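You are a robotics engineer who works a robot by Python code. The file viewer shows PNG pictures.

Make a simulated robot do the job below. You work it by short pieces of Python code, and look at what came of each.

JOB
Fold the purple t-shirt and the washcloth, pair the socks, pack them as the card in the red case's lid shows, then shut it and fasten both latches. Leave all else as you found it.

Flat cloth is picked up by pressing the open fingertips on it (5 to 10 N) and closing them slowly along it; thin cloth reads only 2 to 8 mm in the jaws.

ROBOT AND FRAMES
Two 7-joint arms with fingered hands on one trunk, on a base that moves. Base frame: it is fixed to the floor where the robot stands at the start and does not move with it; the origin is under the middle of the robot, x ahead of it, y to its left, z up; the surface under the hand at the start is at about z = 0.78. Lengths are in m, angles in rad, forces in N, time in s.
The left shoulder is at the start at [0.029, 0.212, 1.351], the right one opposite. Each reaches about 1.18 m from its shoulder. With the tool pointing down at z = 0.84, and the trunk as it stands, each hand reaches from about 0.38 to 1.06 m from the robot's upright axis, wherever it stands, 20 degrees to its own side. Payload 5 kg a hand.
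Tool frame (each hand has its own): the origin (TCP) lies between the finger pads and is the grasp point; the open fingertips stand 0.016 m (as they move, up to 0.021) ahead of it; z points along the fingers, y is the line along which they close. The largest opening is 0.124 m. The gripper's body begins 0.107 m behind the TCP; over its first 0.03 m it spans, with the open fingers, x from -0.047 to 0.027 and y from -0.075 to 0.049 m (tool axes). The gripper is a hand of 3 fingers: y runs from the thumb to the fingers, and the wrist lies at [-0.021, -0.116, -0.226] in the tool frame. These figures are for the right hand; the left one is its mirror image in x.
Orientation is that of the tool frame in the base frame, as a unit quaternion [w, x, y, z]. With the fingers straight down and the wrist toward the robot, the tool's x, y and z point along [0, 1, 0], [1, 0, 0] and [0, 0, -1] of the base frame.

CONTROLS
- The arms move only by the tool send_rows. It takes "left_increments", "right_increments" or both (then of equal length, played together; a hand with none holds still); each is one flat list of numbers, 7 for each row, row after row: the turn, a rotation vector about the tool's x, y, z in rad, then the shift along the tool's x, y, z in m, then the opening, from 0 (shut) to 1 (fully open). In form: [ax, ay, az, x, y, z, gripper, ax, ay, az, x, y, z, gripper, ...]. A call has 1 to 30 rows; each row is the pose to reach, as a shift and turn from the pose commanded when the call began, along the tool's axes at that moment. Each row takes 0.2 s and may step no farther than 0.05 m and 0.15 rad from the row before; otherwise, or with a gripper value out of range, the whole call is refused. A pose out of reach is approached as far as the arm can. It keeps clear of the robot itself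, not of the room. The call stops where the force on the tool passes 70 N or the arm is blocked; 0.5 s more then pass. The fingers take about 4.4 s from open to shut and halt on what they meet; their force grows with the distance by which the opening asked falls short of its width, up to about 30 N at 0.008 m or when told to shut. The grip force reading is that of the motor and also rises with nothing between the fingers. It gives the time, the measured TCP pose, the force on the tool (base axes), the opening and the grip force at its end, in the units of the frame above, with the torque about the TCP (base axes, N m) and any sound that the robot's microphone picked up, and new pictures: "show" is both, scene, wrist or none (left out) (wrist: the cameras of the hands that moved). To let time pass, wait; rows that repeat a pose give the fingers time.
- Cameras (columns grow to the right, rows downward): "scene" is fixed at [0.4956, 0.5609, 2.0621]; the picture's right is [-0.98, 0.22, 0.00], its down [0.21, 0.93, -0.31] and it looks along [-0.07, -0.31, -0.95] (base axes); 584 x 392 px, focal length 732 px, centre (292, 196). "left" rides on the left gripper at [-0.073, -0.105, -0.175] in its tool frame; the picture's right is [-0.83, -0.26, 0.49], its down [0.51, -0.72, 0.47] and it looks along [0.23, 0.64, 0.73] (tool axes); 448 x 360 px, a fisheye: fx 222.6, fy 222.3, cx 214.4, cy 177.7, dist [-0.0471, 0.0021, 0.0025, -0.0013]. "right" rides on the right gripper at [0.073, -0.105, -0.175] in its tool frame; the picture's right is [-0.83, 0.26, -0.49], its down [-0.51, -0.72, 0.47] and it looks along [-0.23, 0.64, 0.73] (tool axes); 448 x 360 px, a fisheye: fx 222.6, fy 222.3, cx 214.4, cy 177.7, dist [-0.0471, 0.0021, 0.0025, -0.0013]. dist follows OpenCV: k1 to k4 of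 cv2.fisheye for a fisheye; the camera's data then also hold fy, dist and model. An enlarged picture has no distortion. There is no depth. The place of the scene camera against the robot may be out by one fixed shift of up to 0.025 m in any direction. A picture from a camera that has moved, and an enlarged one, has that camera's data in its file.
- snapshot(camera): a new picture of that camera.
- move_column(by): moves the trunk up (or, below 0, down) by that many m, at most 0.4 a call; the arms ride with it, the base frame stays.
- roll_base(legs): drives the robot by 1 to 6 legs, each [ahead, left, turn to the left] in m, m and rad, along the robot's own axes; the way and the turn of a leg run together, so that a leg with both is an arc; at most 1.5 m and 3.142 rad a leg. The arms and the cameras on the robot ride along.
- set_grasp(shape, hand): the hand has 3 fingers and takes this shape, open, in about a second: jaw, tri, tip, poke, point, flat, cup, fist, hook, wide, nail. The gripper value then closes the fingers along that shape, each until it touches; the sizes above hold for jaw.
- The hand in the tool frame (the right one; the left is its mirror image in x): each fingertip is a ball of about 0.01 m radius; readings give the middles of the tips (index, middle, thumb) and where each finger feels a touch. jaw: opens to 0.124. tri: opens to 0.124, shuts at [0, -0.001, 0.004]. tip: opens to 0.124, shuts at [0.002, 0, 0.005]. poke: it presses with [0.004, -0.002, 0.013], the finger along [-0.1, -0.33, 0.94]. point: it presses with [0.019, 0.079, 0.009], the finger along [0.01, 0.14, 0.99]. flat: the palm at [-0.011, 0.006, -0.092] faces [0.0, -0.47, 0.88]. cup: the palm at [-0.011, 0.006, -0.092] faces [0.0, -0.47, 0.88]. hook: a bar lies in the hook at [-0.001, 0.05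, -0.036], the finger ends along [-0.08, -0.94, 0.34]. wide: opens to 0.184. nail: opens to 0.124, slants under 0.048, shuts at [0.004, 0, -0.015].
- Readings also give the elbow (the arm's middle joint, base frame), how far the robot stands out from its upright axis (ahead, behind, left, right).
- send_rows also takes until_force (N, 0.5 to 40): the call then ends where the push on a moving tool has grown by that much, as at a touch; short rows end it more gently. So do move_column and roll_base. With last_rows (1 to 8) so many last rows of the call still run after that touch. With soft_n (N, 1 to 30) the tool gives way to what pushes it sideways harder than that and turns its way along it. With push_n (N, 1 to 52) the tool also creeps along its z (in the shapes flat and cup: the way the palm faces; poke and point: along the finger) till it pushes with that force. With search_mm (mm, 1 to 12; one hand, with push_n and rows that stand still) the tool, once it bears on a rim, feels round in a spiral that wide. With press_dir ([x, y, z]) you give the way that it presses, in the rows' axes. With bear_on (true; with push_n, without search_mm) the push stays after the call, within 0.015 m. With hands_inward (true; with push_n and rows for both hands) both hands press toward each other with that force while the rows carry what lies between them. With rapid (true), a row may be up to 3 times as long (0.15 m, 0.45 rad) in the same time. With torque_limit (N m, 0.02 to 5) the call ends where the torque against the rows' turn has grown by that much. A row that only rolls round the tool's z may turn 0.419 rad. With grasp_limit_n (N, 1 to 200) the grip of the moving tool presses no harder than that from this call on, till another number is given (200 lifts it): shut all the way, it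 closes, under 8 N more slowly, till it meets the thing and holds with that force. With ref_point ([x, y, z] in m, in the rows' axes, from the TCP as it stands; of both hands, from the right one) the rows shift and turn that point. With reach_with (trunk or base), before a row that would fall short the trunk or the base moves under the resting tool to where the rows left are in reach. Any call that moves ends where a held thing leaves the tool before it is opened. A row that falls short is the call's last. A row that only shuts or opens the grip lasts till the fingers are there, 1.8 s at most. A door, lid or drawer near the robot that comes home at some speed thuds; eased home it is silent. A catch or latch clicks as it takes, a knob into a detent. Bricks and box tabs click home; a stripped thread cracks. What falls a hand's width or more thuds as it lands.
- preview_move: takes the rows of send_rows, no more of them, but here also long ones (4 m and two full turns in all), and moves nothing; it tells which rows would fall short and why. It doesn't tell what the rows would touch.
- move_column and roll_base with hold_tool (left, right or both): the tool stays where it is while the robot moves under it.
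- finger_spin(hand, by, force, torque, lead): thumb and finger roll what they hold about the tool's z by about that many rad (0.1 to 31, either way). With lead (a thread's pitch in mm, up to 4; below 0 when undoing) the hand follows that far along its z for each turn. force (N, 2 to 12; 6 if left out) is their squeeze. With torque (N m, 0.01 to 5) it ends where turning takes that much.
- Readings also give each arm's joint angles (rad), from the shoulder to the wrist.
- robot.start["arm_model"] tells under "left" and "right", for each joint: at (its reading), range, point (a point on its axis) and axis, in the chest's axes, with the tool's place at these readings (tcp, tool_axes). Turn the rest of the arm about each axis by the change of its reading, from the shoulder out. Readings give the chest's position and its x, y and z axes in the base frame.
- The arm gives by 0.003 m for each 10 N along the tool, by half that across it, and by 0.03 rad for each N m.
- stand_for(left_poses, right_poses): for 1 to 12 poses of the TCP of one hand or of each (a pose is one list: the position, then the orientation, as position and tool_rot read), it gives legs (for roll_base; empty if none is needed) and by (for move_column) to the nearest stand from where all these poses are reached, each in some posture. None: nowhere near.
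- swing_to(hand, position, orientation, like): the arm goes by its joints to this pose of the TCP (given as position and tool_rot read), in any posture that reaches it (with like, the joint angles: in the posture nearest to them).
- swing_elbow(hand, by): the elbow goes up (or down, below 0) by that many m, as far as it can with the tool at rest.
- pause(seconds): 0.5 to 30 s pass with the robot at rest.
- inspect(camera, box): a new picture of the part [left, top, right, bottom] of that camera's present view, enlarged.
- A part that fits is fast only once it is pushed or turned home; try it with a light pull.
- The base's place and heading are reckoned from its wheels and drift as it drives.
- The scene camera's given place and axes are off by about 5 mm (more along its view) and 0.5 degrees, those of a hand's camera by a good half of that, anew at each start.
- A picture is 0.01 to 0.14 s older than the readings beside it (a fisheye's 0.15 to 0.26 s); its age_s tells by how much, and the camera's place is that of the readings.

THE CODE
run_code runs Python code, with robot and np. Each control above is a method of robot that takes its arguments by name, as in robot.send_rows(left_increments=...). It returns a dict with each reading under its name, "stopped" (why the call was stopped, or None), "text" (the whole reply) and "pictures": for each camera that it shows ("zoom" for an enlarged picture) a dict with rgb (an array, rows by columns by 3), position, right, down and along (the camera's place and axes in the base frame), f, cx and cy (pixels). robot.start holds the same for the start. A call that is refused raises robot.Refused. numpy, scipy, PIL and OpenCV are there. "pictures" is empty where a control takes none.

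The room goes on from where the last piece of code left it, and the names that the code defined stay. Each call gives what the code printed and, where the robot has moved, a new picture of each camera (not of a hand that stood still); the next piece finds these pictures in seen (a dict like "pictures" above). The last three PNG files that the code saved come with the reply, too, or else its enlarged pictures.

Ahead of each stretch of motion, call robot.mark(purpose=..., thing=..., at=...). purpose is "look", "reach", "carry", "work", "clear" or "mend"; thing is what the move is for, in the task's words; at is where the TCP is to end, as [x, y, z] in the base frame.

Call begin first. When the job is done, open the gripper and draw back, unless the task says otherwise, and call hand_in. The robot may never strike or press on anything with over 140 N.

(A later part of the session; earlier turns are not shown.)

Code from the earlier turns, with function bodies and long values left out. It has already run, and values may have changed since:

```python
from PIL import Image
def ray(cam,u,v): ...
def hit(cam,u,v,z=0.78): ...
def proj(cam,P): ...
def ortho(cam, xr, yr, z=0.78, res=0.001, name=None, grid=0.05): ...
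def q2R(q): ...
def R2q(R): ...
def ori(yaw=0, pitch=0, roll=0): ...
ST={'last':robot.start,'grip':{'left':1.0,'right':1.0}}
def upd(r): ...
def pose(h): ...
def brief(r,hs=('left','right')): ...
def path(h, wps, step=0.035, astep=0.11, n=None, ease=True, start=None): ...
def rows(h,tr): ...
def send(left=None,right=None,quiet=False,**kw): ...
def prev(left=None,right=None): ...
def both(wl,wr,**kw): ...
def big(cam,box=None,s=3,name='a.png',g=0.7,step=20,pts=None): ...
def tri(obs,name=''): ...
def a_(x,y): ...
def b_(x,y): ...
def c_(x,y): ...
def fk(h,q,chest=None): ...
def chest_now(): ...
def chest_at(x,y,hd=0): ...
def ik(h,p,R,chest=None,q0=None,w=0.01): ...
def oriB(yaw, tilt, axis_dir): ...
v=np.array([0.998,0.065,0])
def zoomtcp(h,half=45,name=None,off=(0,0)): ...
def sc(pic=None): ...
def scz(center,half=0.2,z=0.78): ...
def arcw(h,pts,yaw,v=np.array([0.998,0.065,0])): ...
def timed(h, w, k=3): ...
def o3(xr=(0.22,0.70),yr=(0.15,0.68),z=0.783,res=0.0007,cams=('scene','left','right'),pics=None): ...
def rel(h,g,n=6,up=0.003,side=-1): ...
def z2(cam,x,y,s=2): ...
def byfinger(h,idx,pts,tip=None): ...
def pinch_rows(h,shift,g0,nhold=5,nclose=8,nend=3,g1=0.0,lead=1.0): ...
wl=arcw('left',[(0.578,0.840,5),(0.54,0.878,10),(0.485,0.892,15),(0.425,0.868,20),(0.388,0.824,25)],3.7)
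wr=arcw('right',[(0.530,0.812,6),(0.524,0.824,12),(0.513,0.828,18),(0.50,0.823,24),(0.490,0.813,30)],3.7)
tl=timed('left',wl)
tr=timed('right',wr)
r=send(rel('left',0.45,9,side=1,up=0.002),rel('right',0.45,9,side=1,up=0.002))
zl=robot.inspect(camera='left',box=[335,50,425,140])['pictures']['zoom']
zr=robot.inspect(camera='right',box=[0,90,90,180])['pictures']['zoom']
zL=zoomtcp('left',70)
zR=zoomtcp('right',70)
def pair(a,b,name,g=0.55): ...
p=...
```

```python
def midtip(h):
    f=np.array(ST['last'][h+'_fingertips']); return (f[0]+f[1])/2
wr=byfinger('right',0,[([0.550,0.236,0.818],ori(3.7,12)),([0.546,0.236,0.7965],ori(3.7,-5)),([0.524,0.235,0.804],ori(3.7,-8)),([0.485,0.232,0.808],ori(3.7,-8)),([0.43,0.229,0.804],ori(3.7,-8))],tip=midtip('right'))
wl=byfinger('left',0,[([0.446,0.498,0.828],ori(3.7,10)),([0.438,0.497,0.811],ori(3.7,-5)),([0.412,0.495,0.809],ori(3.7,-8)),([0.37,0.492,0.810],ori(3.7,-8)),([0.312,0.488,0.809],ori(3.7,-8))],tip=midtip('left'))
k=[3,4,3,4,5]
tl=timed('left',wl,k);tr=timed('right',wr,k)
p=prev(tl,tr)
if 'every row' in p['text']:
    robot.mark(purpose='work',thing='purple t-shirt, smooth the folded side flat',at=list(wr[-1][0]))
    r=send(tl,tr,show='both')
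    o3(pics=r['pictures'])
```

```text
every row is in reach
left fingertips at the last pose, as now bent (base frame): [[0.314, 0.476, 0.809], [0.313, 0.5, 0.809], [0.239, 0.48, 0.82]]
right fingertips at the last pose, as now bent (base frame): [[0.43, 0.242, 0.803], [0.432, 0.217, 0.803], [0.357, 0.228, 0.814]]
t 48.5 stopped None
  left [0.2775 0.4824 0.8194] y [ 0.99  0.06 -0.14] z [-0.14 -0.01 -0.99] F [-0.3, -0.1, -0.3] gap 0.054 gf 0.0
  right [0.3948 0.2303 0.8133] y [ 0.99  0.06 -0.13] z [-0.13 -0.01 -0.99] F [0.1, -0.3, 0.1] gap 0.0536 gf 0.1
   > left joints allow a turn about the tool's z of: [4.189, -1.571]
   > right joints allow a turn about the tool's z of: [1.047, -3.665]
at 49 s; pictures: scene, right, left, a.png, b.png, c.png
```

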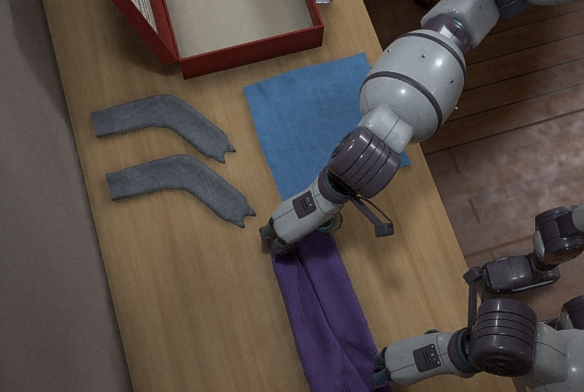

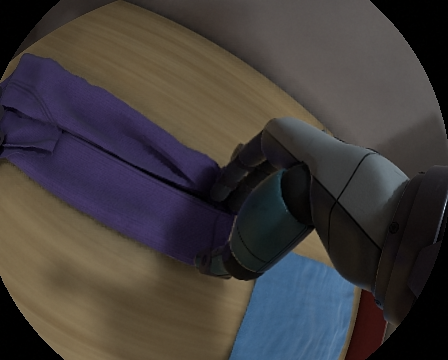

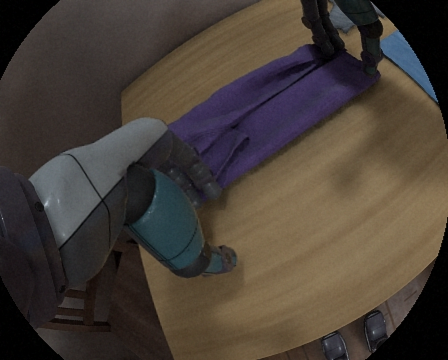

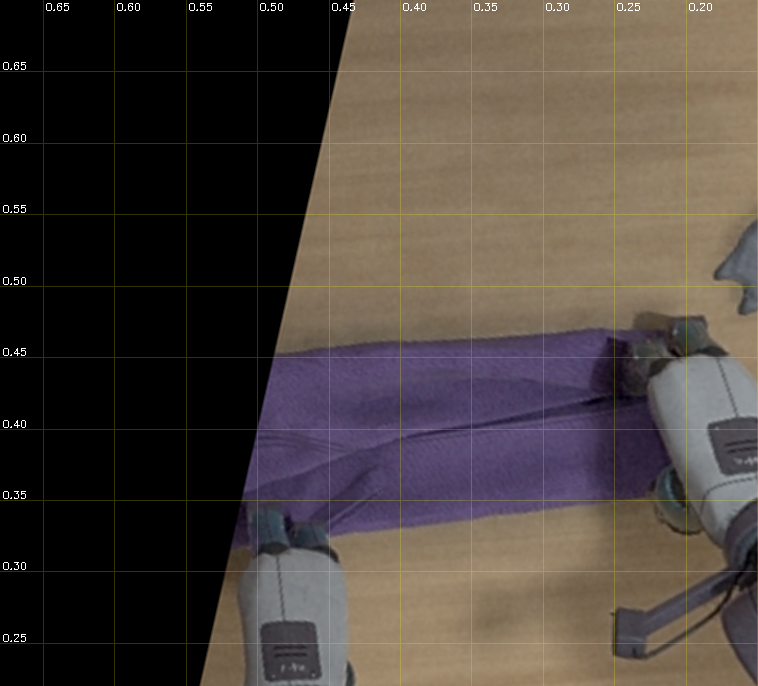

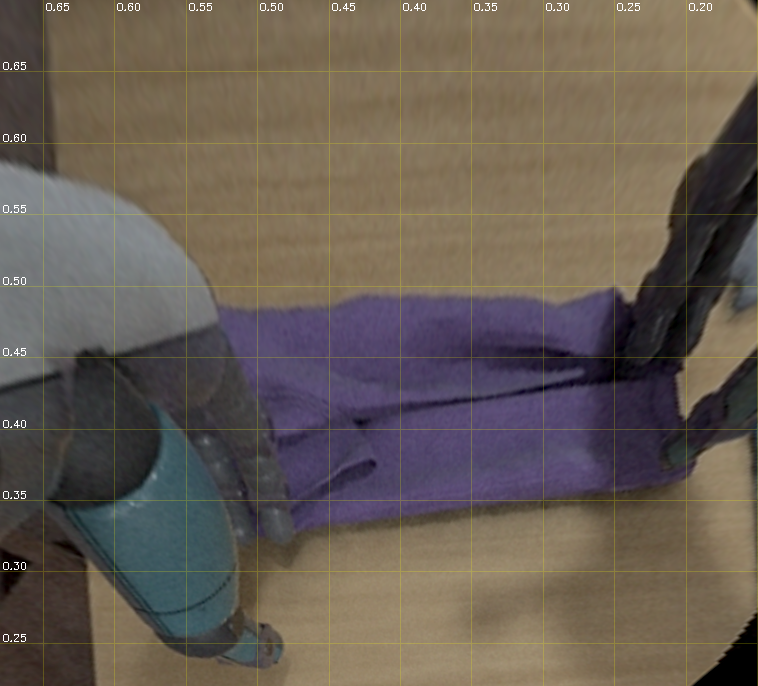

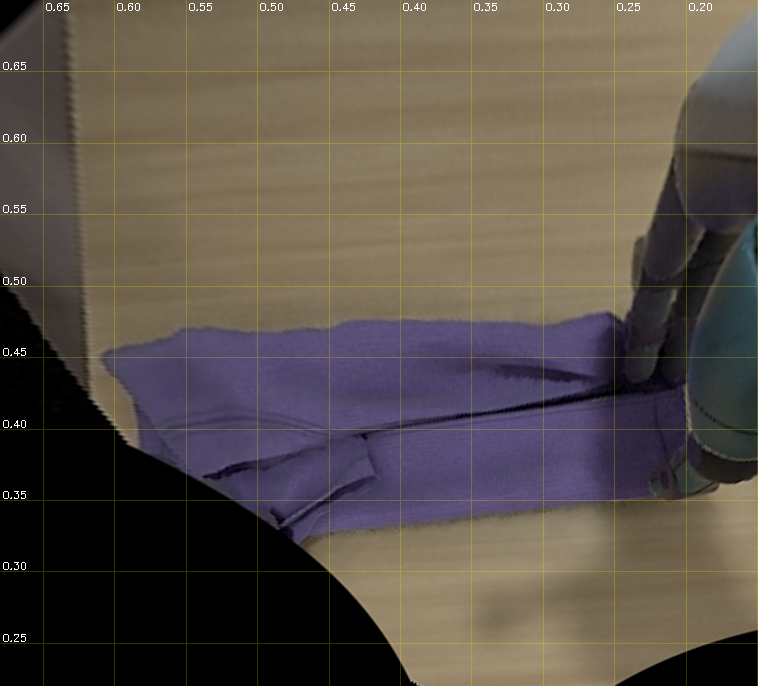

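```python
zl=robot.inspect(camera='left',box=[270,10,390,130])['pictures']['zoom']
zr=robot.inspect(camera='right',box=[0,60,120,180])['pictures']['zoom']
zL=robot.inspect(camera='left',box=[160,100,280,220])['pictures']['zoom']
zR=robot.inspect(camera='right',box=[130,130,260,260])['pictures']['zoom']
pair(zl,zR,'a.png');pair(zr,zL,'b.png')
zs=scz((0.39,0.38),0.15); _=big(zs,s=2,name='c.png',g=0.55,step=0)
```

```text
at 54 s; pictures: a.png, b.png, c.png
```

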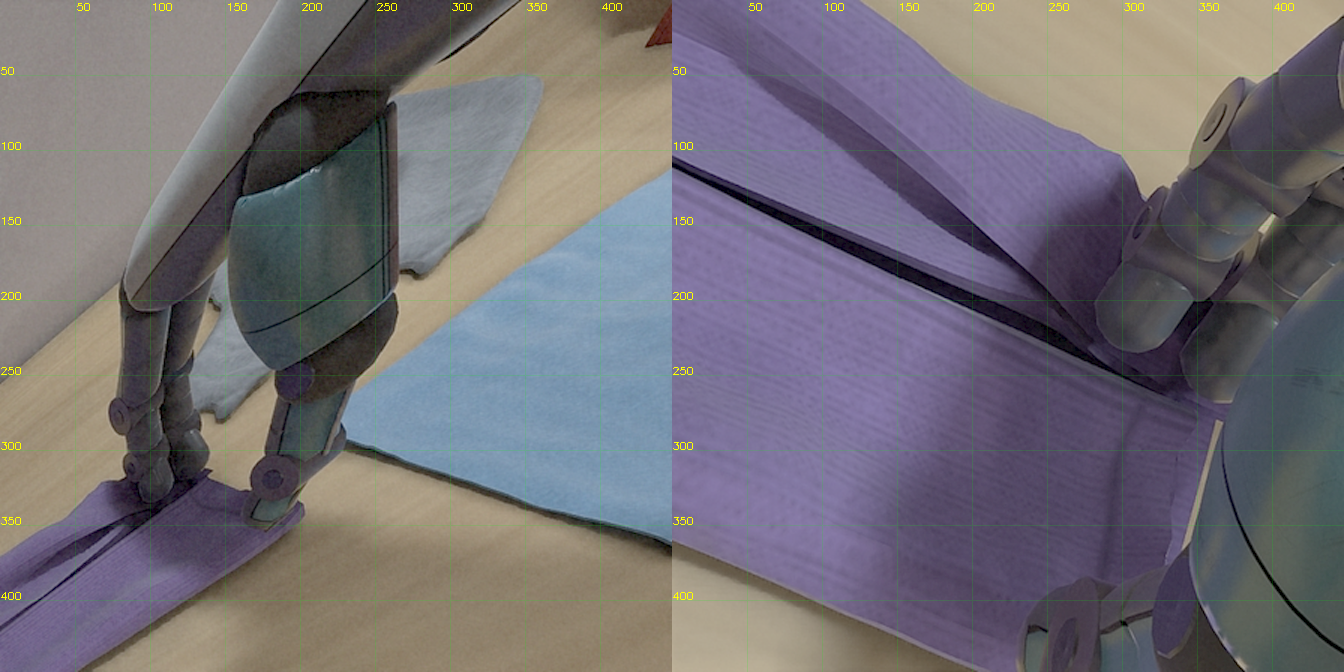

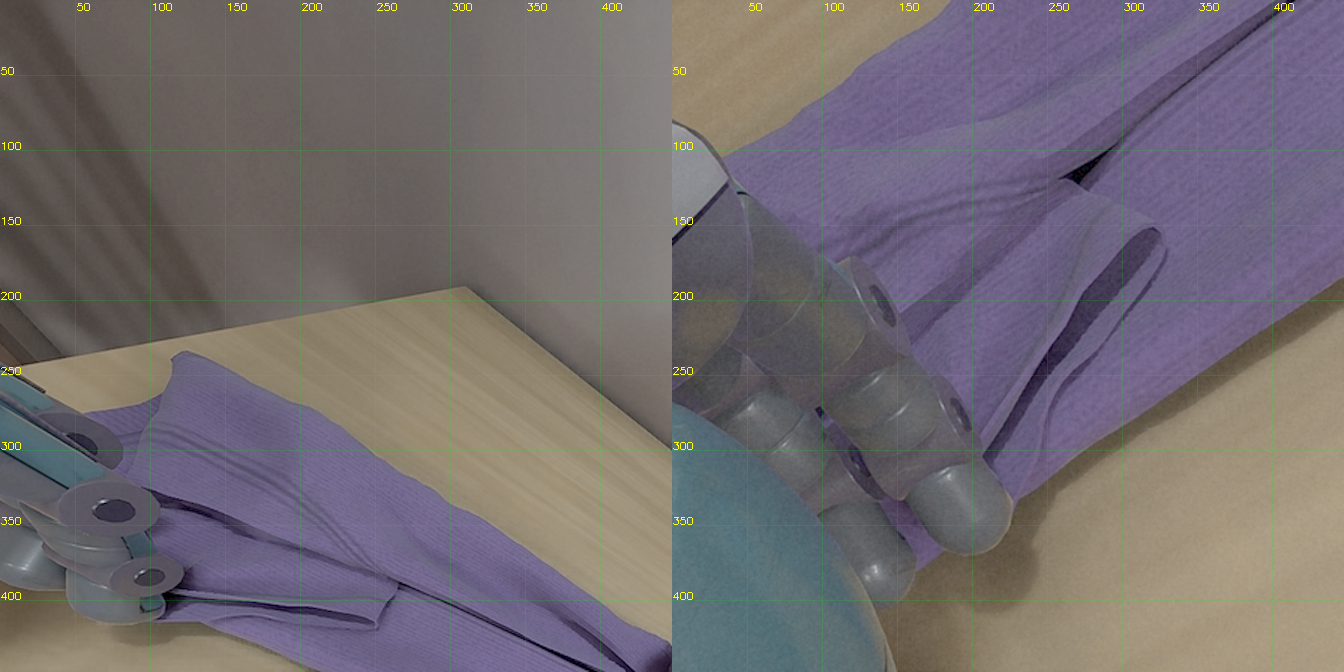

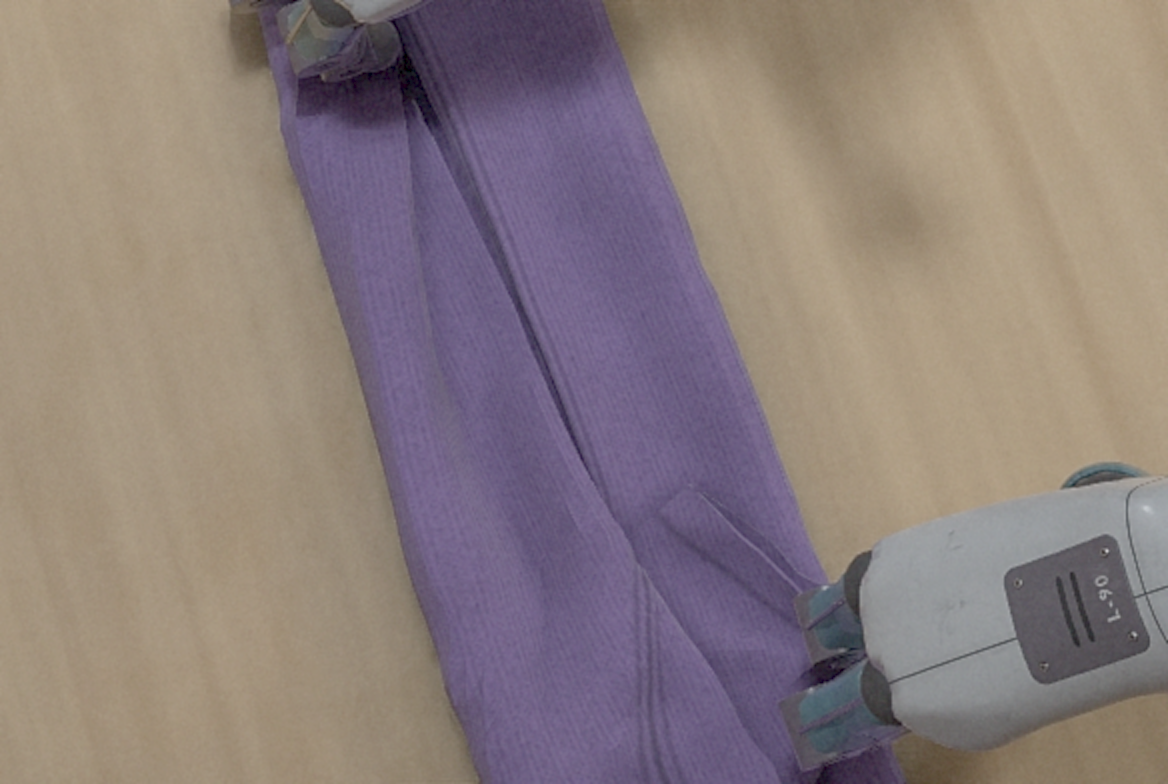

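```python
s=1.5
tri([z2(zr,397,583,s),z2(zL,1066-672,180,s)],'armpit')
tri([z2(zr,376,628,s),z2(zL,1162-672,232,s)],'cuff low corner')
tri([z2(zL,1066-672,180,s),z2(zs,637,565)],'armpit L+scene')
tri([z2(zr,397,583,s),z2(zs,637,565)],'armpit R+scene')
tri([z2(zL,1162-672,232,s),z2(zs,692,485)],'cuff L+scene')
tri([z2(zR,1115-672,152,s),z2(zl,103,480,s)],'hem bulge')
tri([z2(zR,1010-672,265,s),z2(zs,412,110)],'hem pleat cross')
print(hit(zr,182/s,352/s,0.79),hit(zr,110/s,490/s,0.80))
_=ortho(zr,(0.28,0.55),(0.35,0.65),z=0.80,res=0.0004,name='a.png')
```

```text
armpit [0.3964 0.4291 0.7861] [3.4 3.4]
cuff low corner [0.3653 0.4136 0.7894] [3.3 3.3]
armpit L+scene [0.3871 0.4311 0.8002] [1.5 1.5]
armpit R+scene [0.3896 0.4285 0.7866] [4.9 4.9]
cuff L+scene [0.362  0.4131 0.7987] [2.2 2.2]
hem bulge [0.469  0.2618 0.8034] [2.7 2.7]
hem pleat cross [0.4253 0.2672 0.801 ] [1.4 1.4]
[0.4442 0.5984 0.79  ] [0.3539 0.5214 0.8   ]
at 54 s; pictures: a.png
```

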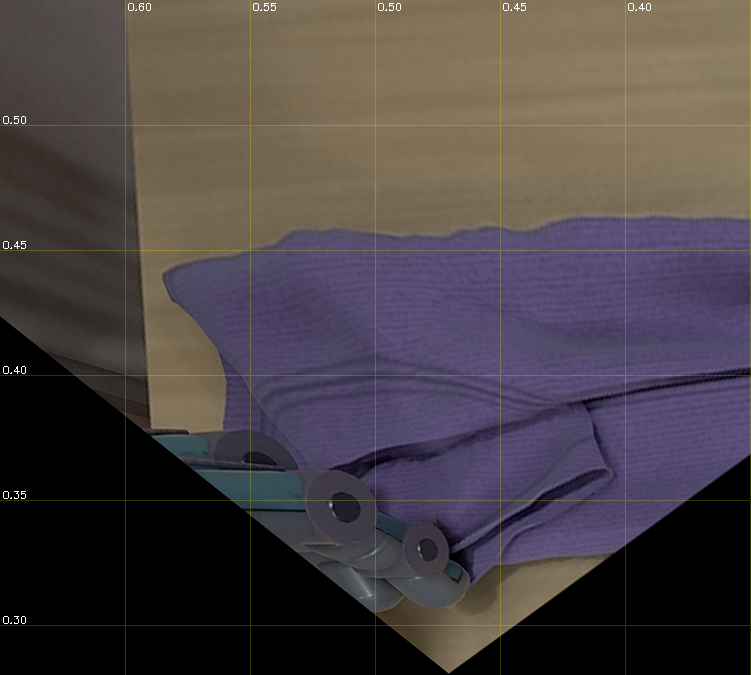

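```python
O=ori(3.7,-14)
wl=byfinger('left',0,[([0.335,0.490,0.832],ori(3.7,-10)),([0.385,0.492,0.828],O),([0.398,0.493,0.8055],O),([0.435,0.495,0.8045],O),([0.472,0.497,0.803],O)],tip=midtip('left'))
wr=byfinger('right',0,[([0.431,0.2295,0.803],ori(3.7,-10)),([0.431,0.2295,0.802],O),([0.432,0.2295,0.7995],O),([0.468,0.232,0.799],O),([0.503,0.234,0.798],O)],tip=midtip('right'))
k=[3,3,3,5,5]
tl=timed('left',wl,k);tr=timed('right',wr,k)
p=prev(tl,tr)
if 'every row' in p['text']:
    robot.mark(purpose='mend',thing='purple t-shirt, stroke the far fold back out',at=list(wr[-1][0]))
    r=send(tl,tr,show='both')
    o3(pics=r['pictures'],z=0.79)
```

```text
every row is in reach
left fingertips at the last pose, as now bent (base frame): [[0.473, 0.484, 0.802], [0.472, 0.509, 0.802], [0.399, 0.489, 0.821]]
right fingertips at the last pose, as now bent (base frame): [[0.502, 0.247, 0.798], [0.503, 0.222, 0.798], [0.43, 0.233, 0.817]]
t 58.7 stopped None
  left [0.4374 0.4907 0.8156] y [ 0.97  0.06 -0.24] z [-0.24 -0.02 -0.97] F [0.0, 0.4, 0.5] gap 0.054 gf 0.0
  right [0.4675 0.2351 0.8122] y [ 0.97  0.07 -0.24] z [-0.24 -0.02 -0.97] F [-0.5, 0.3, 1.3] gap 0.0551 gf 0.0
   > left joints allow a turn about the tool's z of: [3.491, -1.571]
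   > right joints allow a turn about the tool's z of: [2.793, -2.443]
at 59 s; pictures: scene, right, left, a.png, b.png, c.png
```

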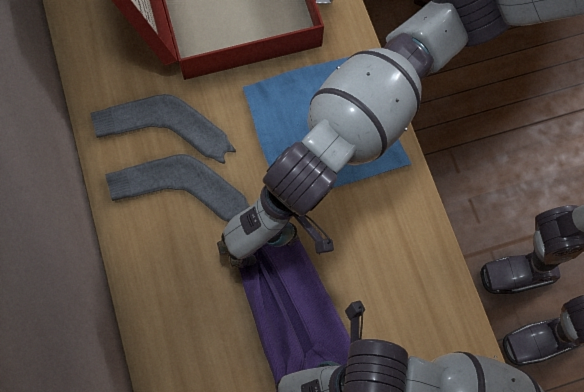

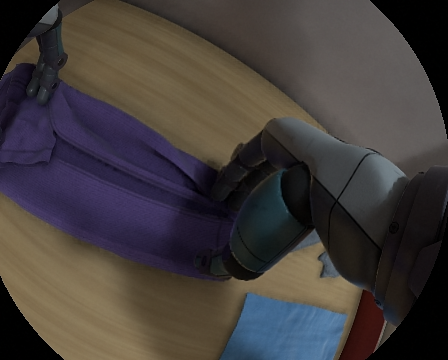

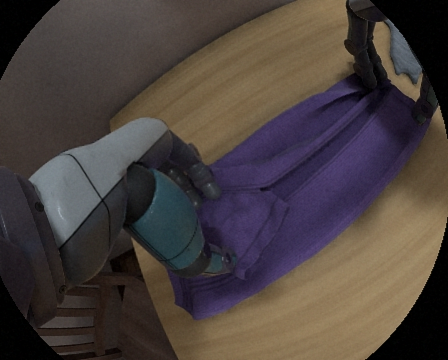

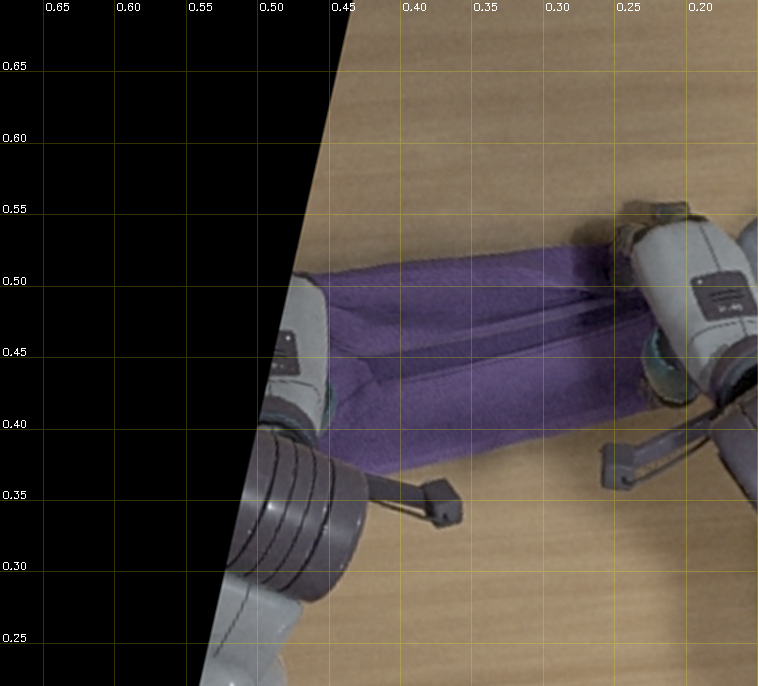

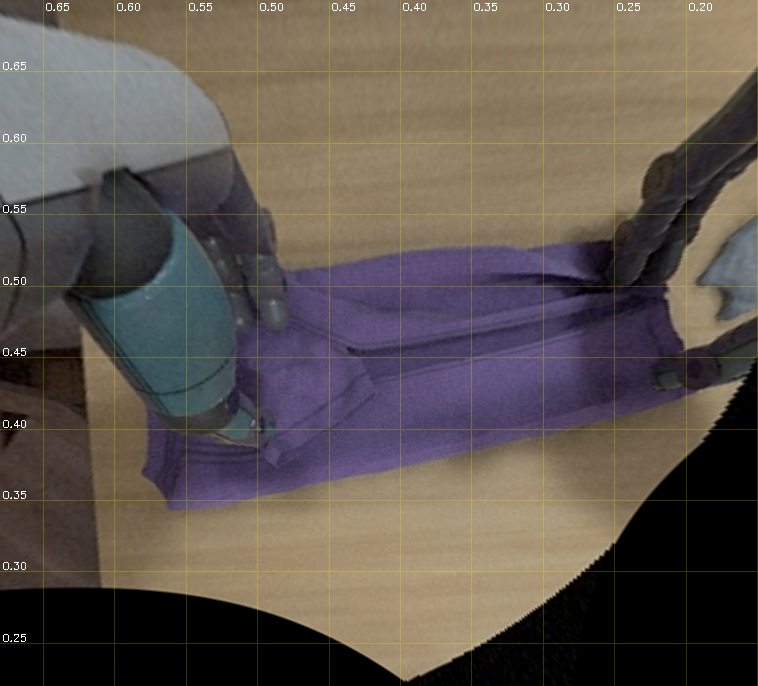

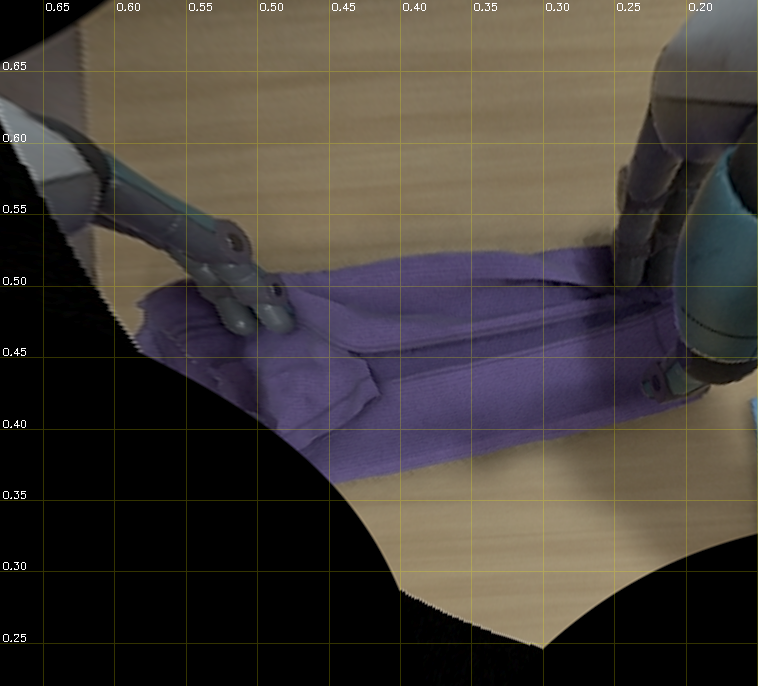

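```python
zl=robot.inspect(camera='left',box=[320,45,420,145])['pictures']['zoom']
zr=robot.inspect(camera='right',box=[0,55,120,175])['pictures']['zoom']
zL=robot.inspect(camera='left',box=[160,160,320,320])['pictures']['zoom']
zR=robot.inspect(camera='right',box=[130,130,260,260])['pictures']['zoom']
pair(zl,zR,'a.png');pair(zr,zL,'b.png')
zs=scz((0.45,0.33),0.12); _=big(zs,s=2,name='c.png',g=0.55,step=0)
```

```text
at 59 s; pictures: a.png, b.png, c.png
```

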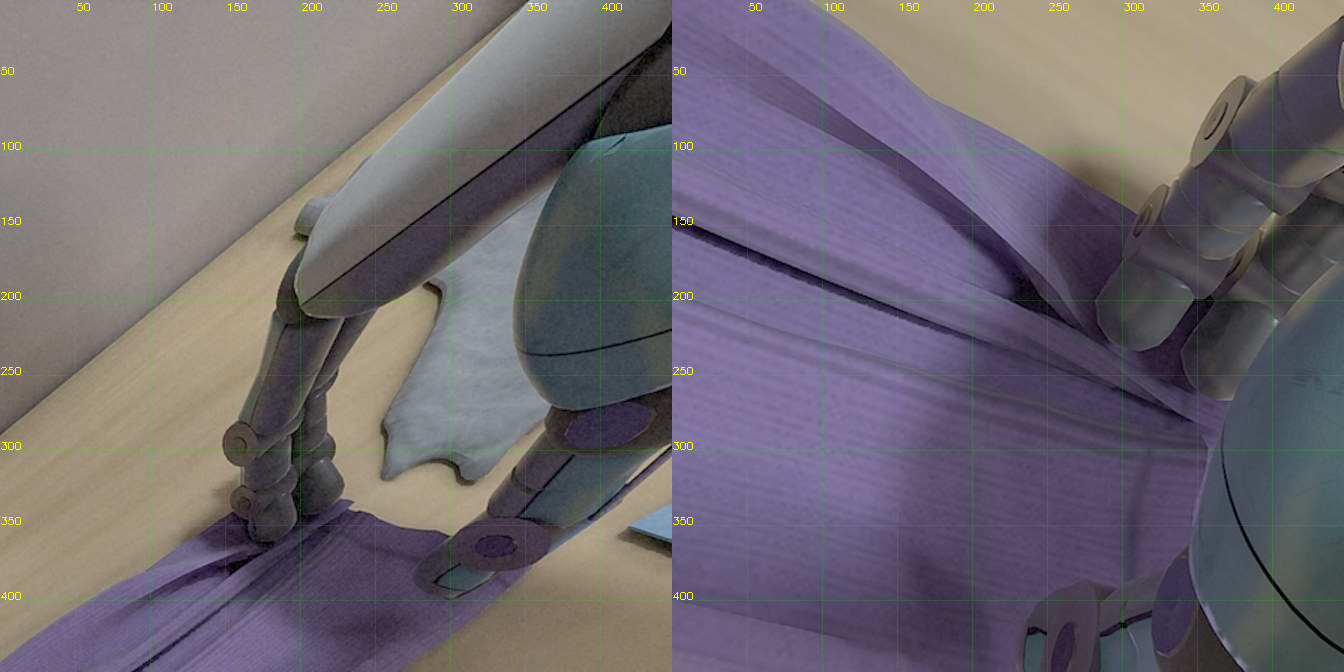

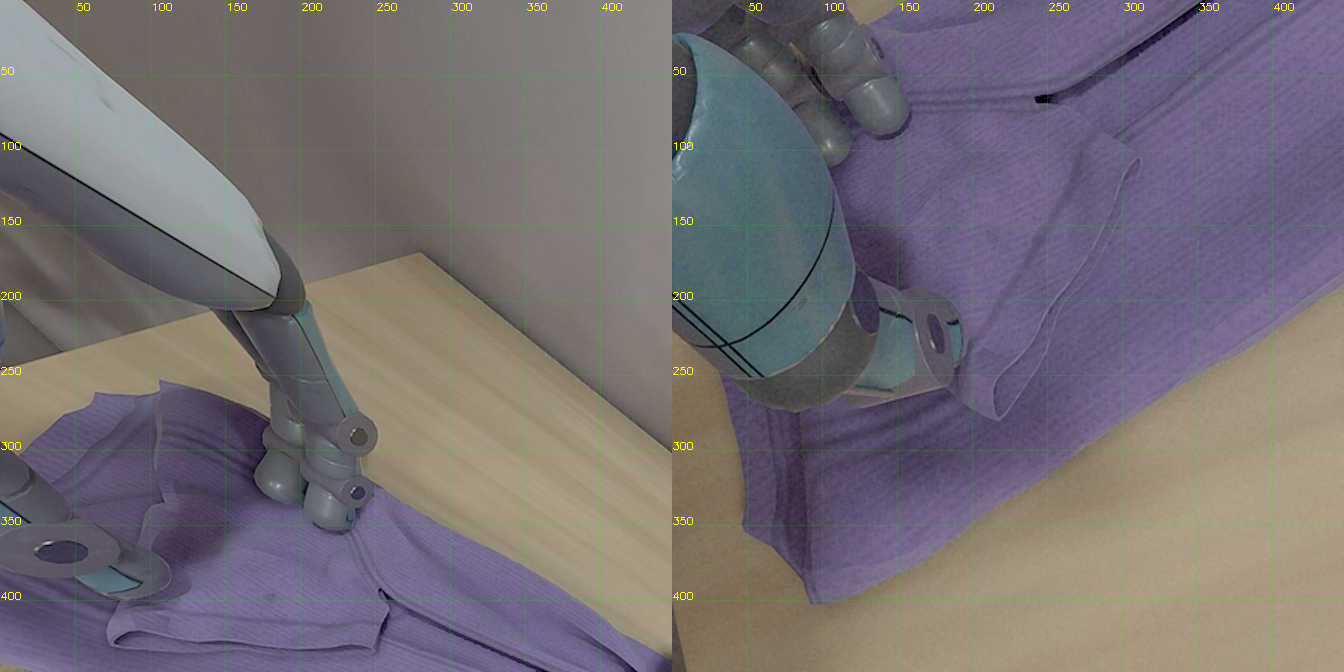

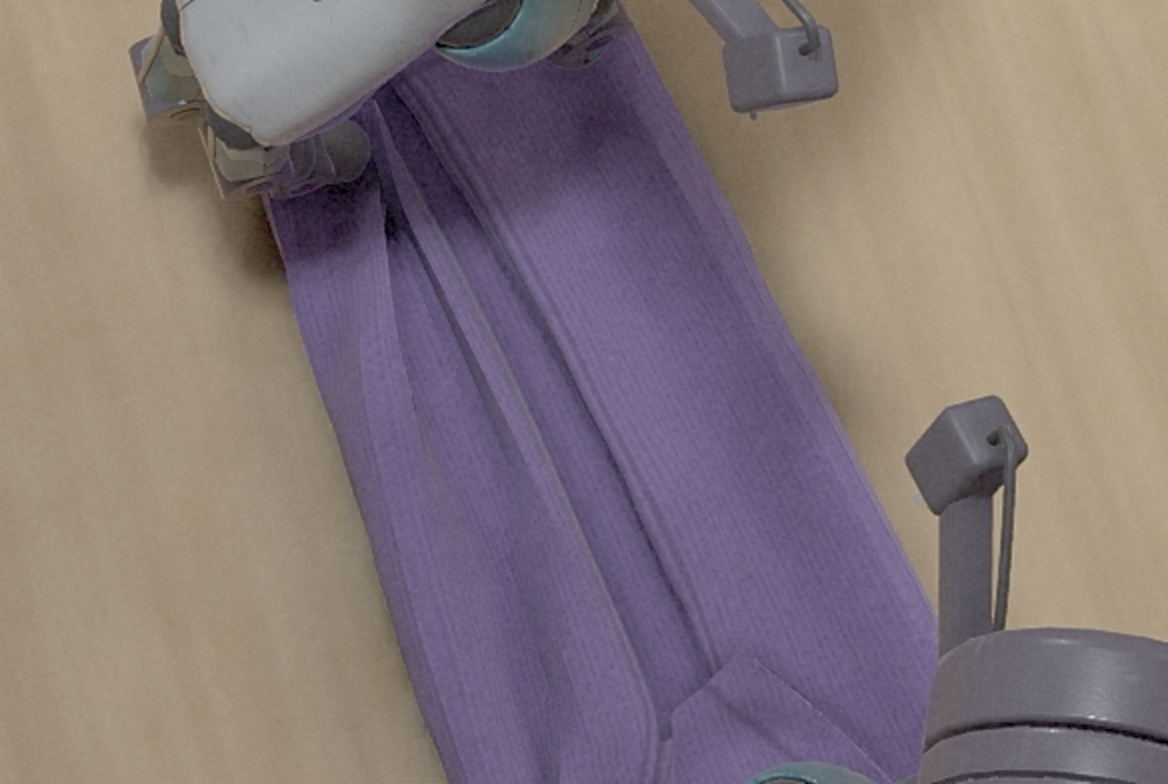

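```python
def tipsat(g): # thumb, mid-fingers in tool frame for opening g
    c=0.0105+g*0.0615
    return np.array([0,-c,0.0035]),np.array([-0.004,c,0.005])
p,R=pose('right'); th=p+R.apply(ST['last']['right_fingertips'][2]); fi=p+R.apply(midtip('right')); print(th,fi)
T=np.array([0.433,0.233,0.7925])
w=[]
for g,pt in ((0.42,4.5),(0.42,4.5),(0.70,3.0),(0.97,2.0)):
    R=ori(5,pt); t,f=tipsat(g); P=T-R.apply(t); w.append((P,R,g)); print(P,P+R.apply(f))
tr=timed('right',w,[5,2,7,7])
robot.mark(purpose='mend',thing='purple t-shirt, spread the rolled hem flap',at=list(w[-1][0]))
r=send(right=tr,show='both')
zl=robot.inspect(camera='left',box=[300,30,420,150])['pictures']['zoom']
zR=robot.inspect(camera='right',box=[110,110,280,280])['pictures']['zoom']
pair(zl,zR,'a.png')
_=ortho(sc(r['pictures']['scene']),(0.3,0.65),(0.15,0.55),z=0.785,res=0.0005,name='c.png')
```

```text
[0.4297 0.2323 0.8176] [0.503  0.2339 0.7982]
[0.4688 0.2361 0.7988] [0.5056 0.2353 0.7967]
[0.4688 0.2361 0.7988] [0.5056 0.2353 0.7967]
[0.4861 0.2376 0.7988] [0.54   0.2383 0.7966]
[0.5027 0.2391 0.7984] [0.5731 0.2412 0.7959]
t 63.9 stopped None
  right [0.5033 0.2399 0.7983] y [1.   0.09 0.03] z [ 0.03 -0.   -1.  ] F [-0.3, 0.2, 0.5] gap 0.1121 gf 0.1
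   > right joints allow a turn about the tool's z of: [1.92, -3.491]
at 64 s; pictures: scene, right, a.png, c.png
```

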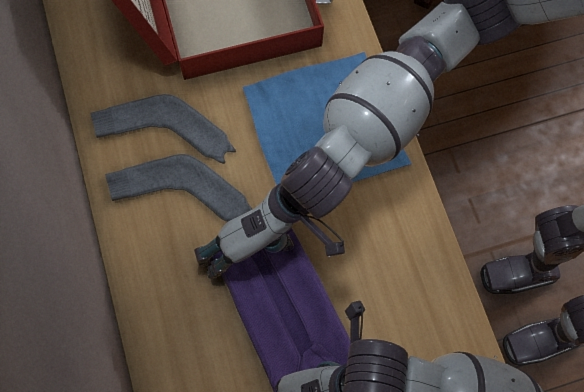

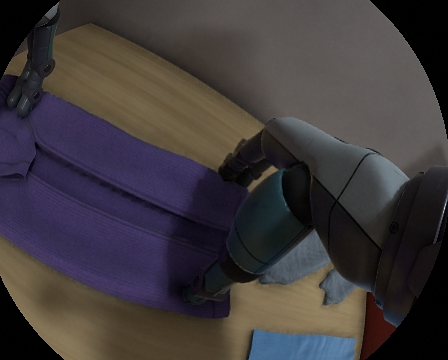

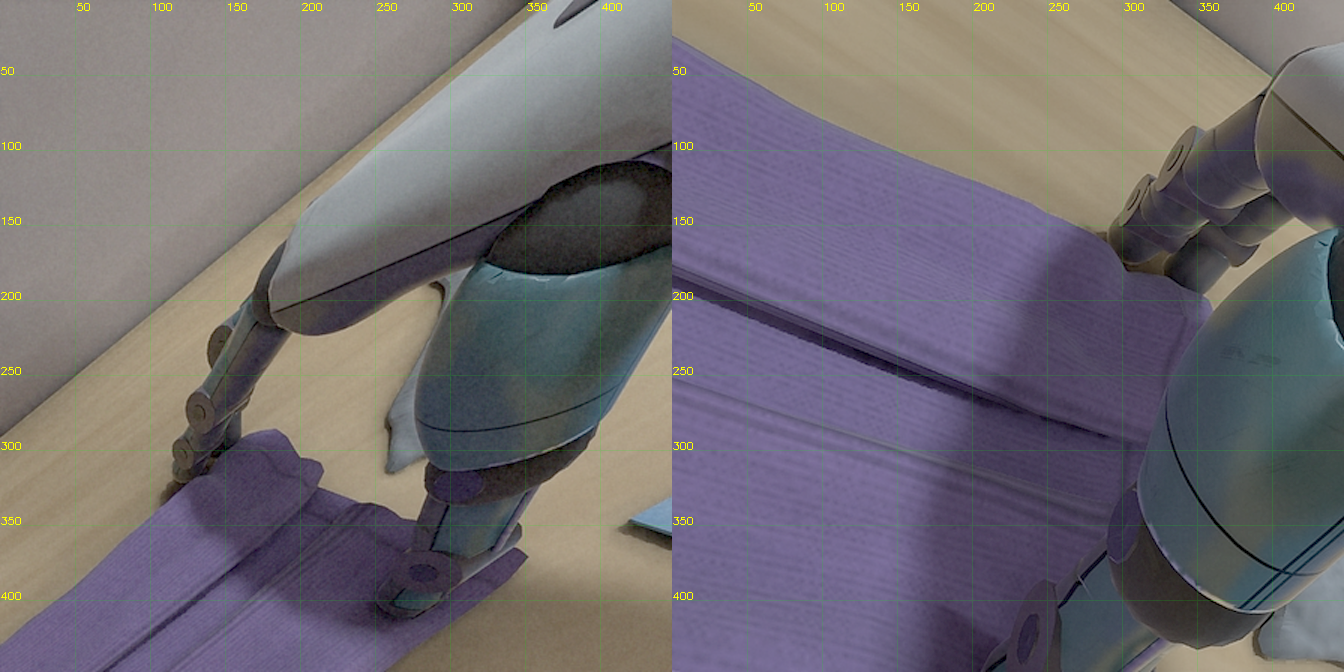

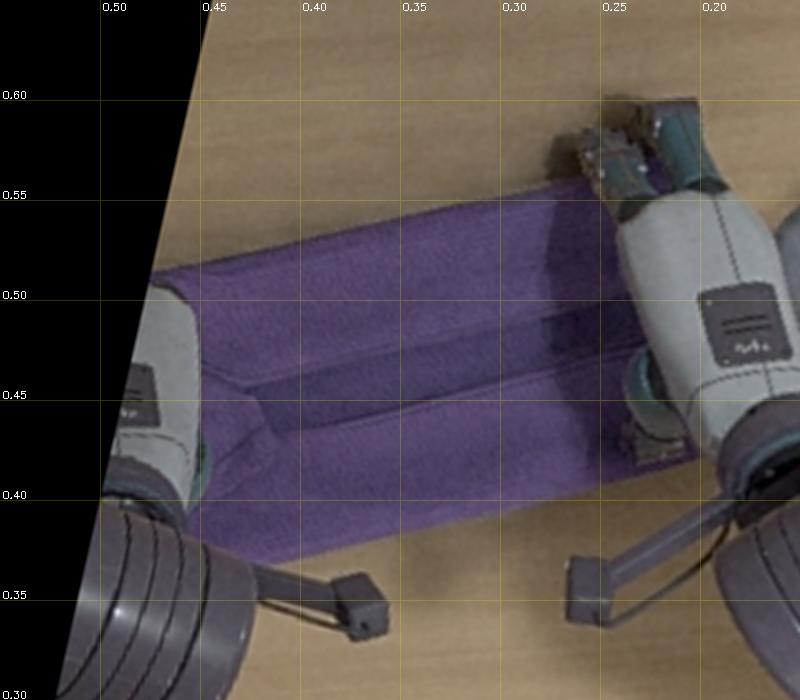

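```python
AX=11.6
u=np.array([-np.sin(np.radians(AX)),np.cos(np.radians(AX)),0]); v=np.array([np.cos(np.radians(AX)),np.sin(np.radians(AX)),0])
YL,YR=AX-70,AX+70
pl,Rl=pose('left');pr,Rr=pose('right')
wl=[(pl+[0,0,0.035],Rl,0.4),([0.375,0.535,0.875],ori(YL),0.22)]
wr=[(pr+[0.004,0,0.04],Rr,0.95),([0.49,0.40,0.89],ori(50),0.5),([0.485,0.55,0.875],ori(YR),0.22)]
tl=timed('left',wl,[3,15]);tr=timed('right',wr,[3,8,7])
p=prev(tl,tr)
# whole fold as a long preview
ex=lambda P,R:(np.array(P),R,0.2)
tl2=tl+[ex([0.375,0.535,0.80],ori(YL)),ex([0.405,0.39,0.95],oriB(YL,15,AX+90)),ex([0.435,0.245,0.815],oriB(YL,30,AX+90))]
tr2=tr+[ex([0.485,0.55,0.80],ori(YR)),ex([0.515,0.405,0.95],oriB(YR,15,AX+90)),ex([0.545,0.26,0.815],oriB(YR,30,AX+90))]
p=prev(tl2,tr2)
```

```text
every row is in reach
left fingertips at the last pose, as now bent (base frame): [[0.388, 0.499, 0.87], [0.408, 0.512, 0.87], [0.355, 0.568, 0.871]]
right fingertips at the last pose, as now bent (base frame): [[0.487, 0.619, 0.87], [0.512, 0.617, 0.869], [0.475, 0.48, 0.871]]
every row is in reach
left fingertips at the last pose, as now bent (base frame): [[0.446, 0.217, 0.791], [0.467, 0.229, 0.795], [0.415, 0.276, 0.829]]
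right fingertips at the last pose, as now bent (base frame): [[0.547, 0.322, 0.845], [0.572, 0.321, 0.84], [0.532, 0.2, 0.778]]
at 64 s; pictures: scene
```

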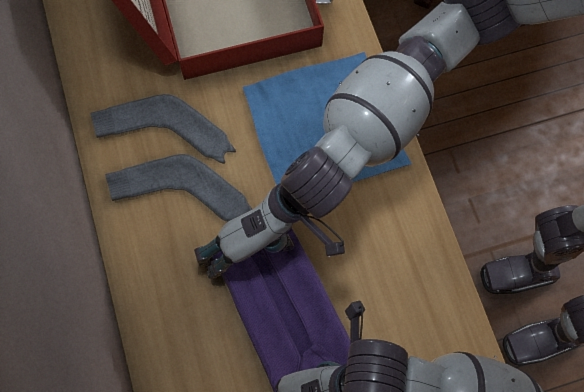

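```python
YL,YR=AX-85,AX+85
wl=[(pl+[0,0,0.035],Rl,0.4),([0.385,0.52,0.875],ori(-40),0.25),([0.365,0.54,0.87],ori(YL),0.2)]
wr=[(pr+[0.004,0,0.04],Rr,0.95),([0.50,0.38,0.89],ori(55),0.5),([0.488,0.55,0.87],ori(YR),0.2)]
tl=timed('left',wl,[3,7,9]);tr=timed('right',wr,[3,8,8])
tl2=tl+[ex([0.365,0.54,0.80],ori(YL)),ex([0.395,0.39,0.95],oriB(YL,15,AX+90)),ex([0.425,0.245,0.815],oriB(YL,30,AX+90))]
tr2=tr+[ex([0.488,0.55,0.80],ori(YR)),ex([0.518,0.405,0.95],oriB(YR,15,AX+90)),ex([0.548,0.26,0.815],oriB(YR,30,AX+90))]
p=prev(tl2,tr2)
if 'every row' in p['text']:
    robot.mark(purpose='reach',thing='purple t-shirt, shoulder corners',at=[0.488,0.55,0.80])
    r=send(tl,tr,show='both')
    o3(pics=r['pictures'],z=0.787,xr=(0.28,0.62),yr=(0.15,0.68),res=0.0006)
```

```text
every row is in reach
left fingertips at the last pose, as now bent (base frame): [[0.427, 0.215, 0.791], [0.45, 0.222, 0.792], [0.415, 0.28, 0.83]]
right fingertips at the last pose, as now bent (base frame): [[0.532, 0.32, 0.846], [0.557, 0.324, 0.844], [0.554, 0.2, 0.776]]
t 69.3 stopped None
  left [0.3653 0.5407 0.8692] y [ 0.29 -0.96 -0.  ] z [-0.  0. -1.] F [-0.2, 0.1, 0.1] gap 0.0229 gf 0.0
  right [0.4892 0.5501 0.8691] y [-0.11  0.99 -0.  ] z [ 0. -0. -1.] F [0.0, -0.4, -0.1] gap 0.0266 gf 0.2
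   > left joints allow a turn about the tool's z of: [1.745, -2.094]
   > right joints allow a turn about the tool's z of: [1.222, -0.698]
at 69 s; pictures: scene, right, left, a.png, b.png, c.png
```

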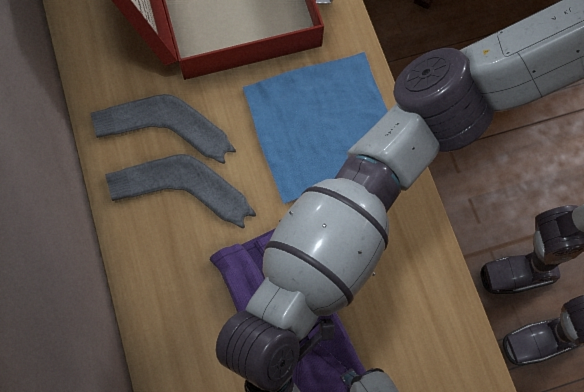

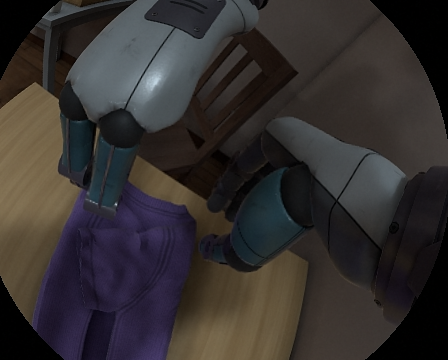

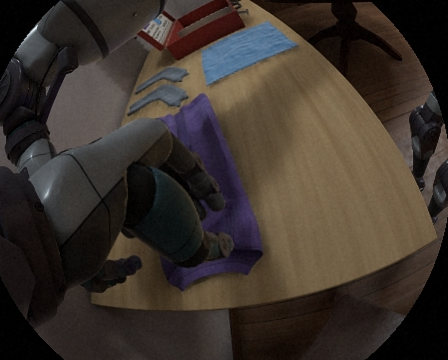

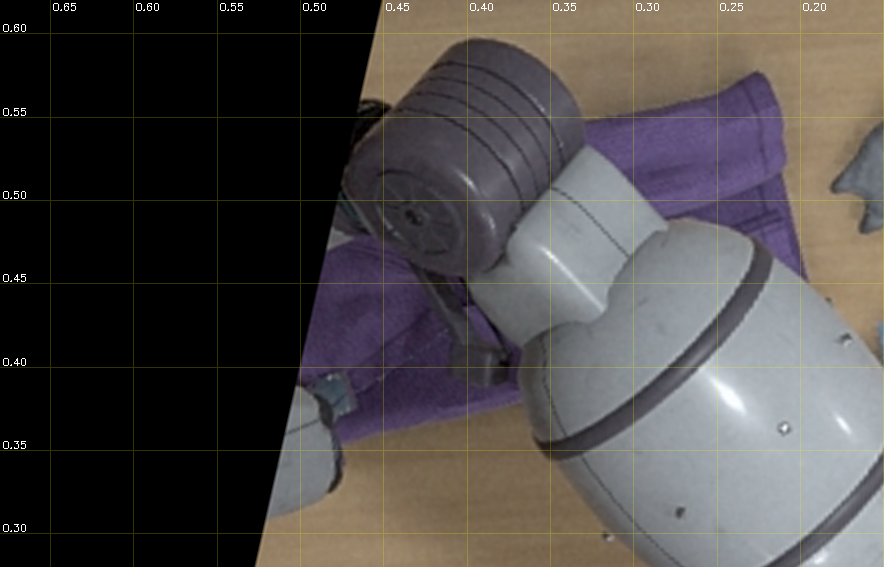

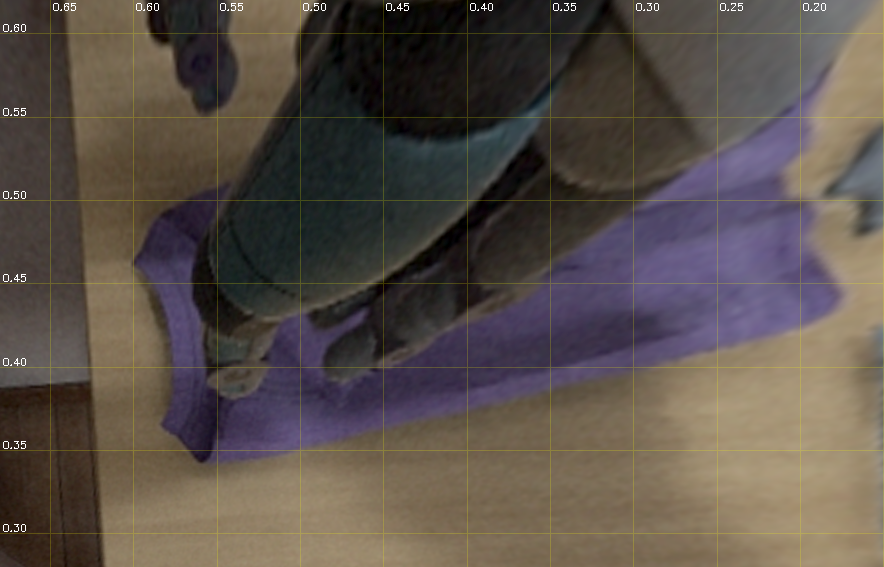

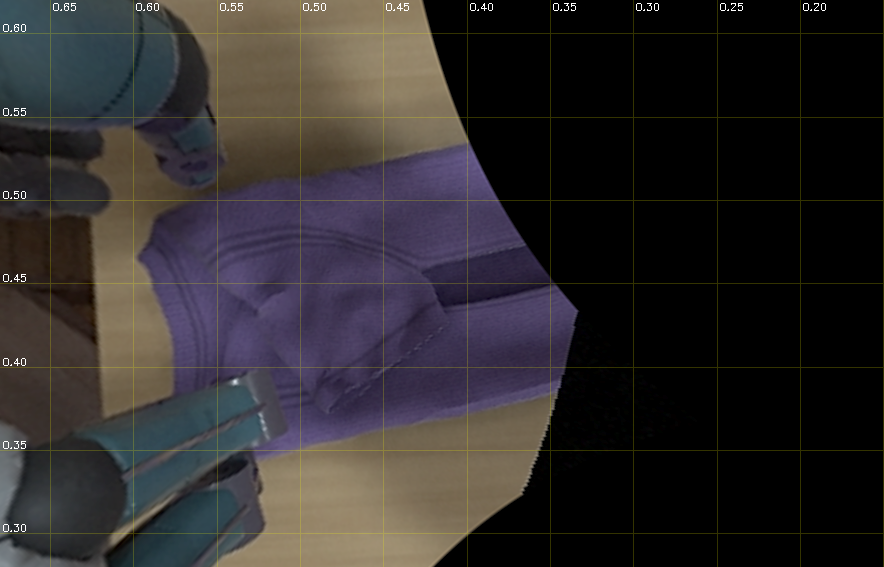

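```python
zR=robot.inspect(camera='right',box=[60,160,220,320])['pictures']['zoom']
zL=robot.inspect(camera='left',box=[155,190,285,320])['pictures']['zoom']
ortho(zR,(0.31,0.54),(0.43,0.64),z=0.787,res=0.0003,name='a.png',grid=0.02)
ortho(zL,(0.31,0.54),(0.43,0.64),z=0.787,res=0.0003,name='b.png',grid=0.02)
pair(zR,zL,'c.png')
```

```text
at 69 s; pictures: a.png, b.png, c.png
```

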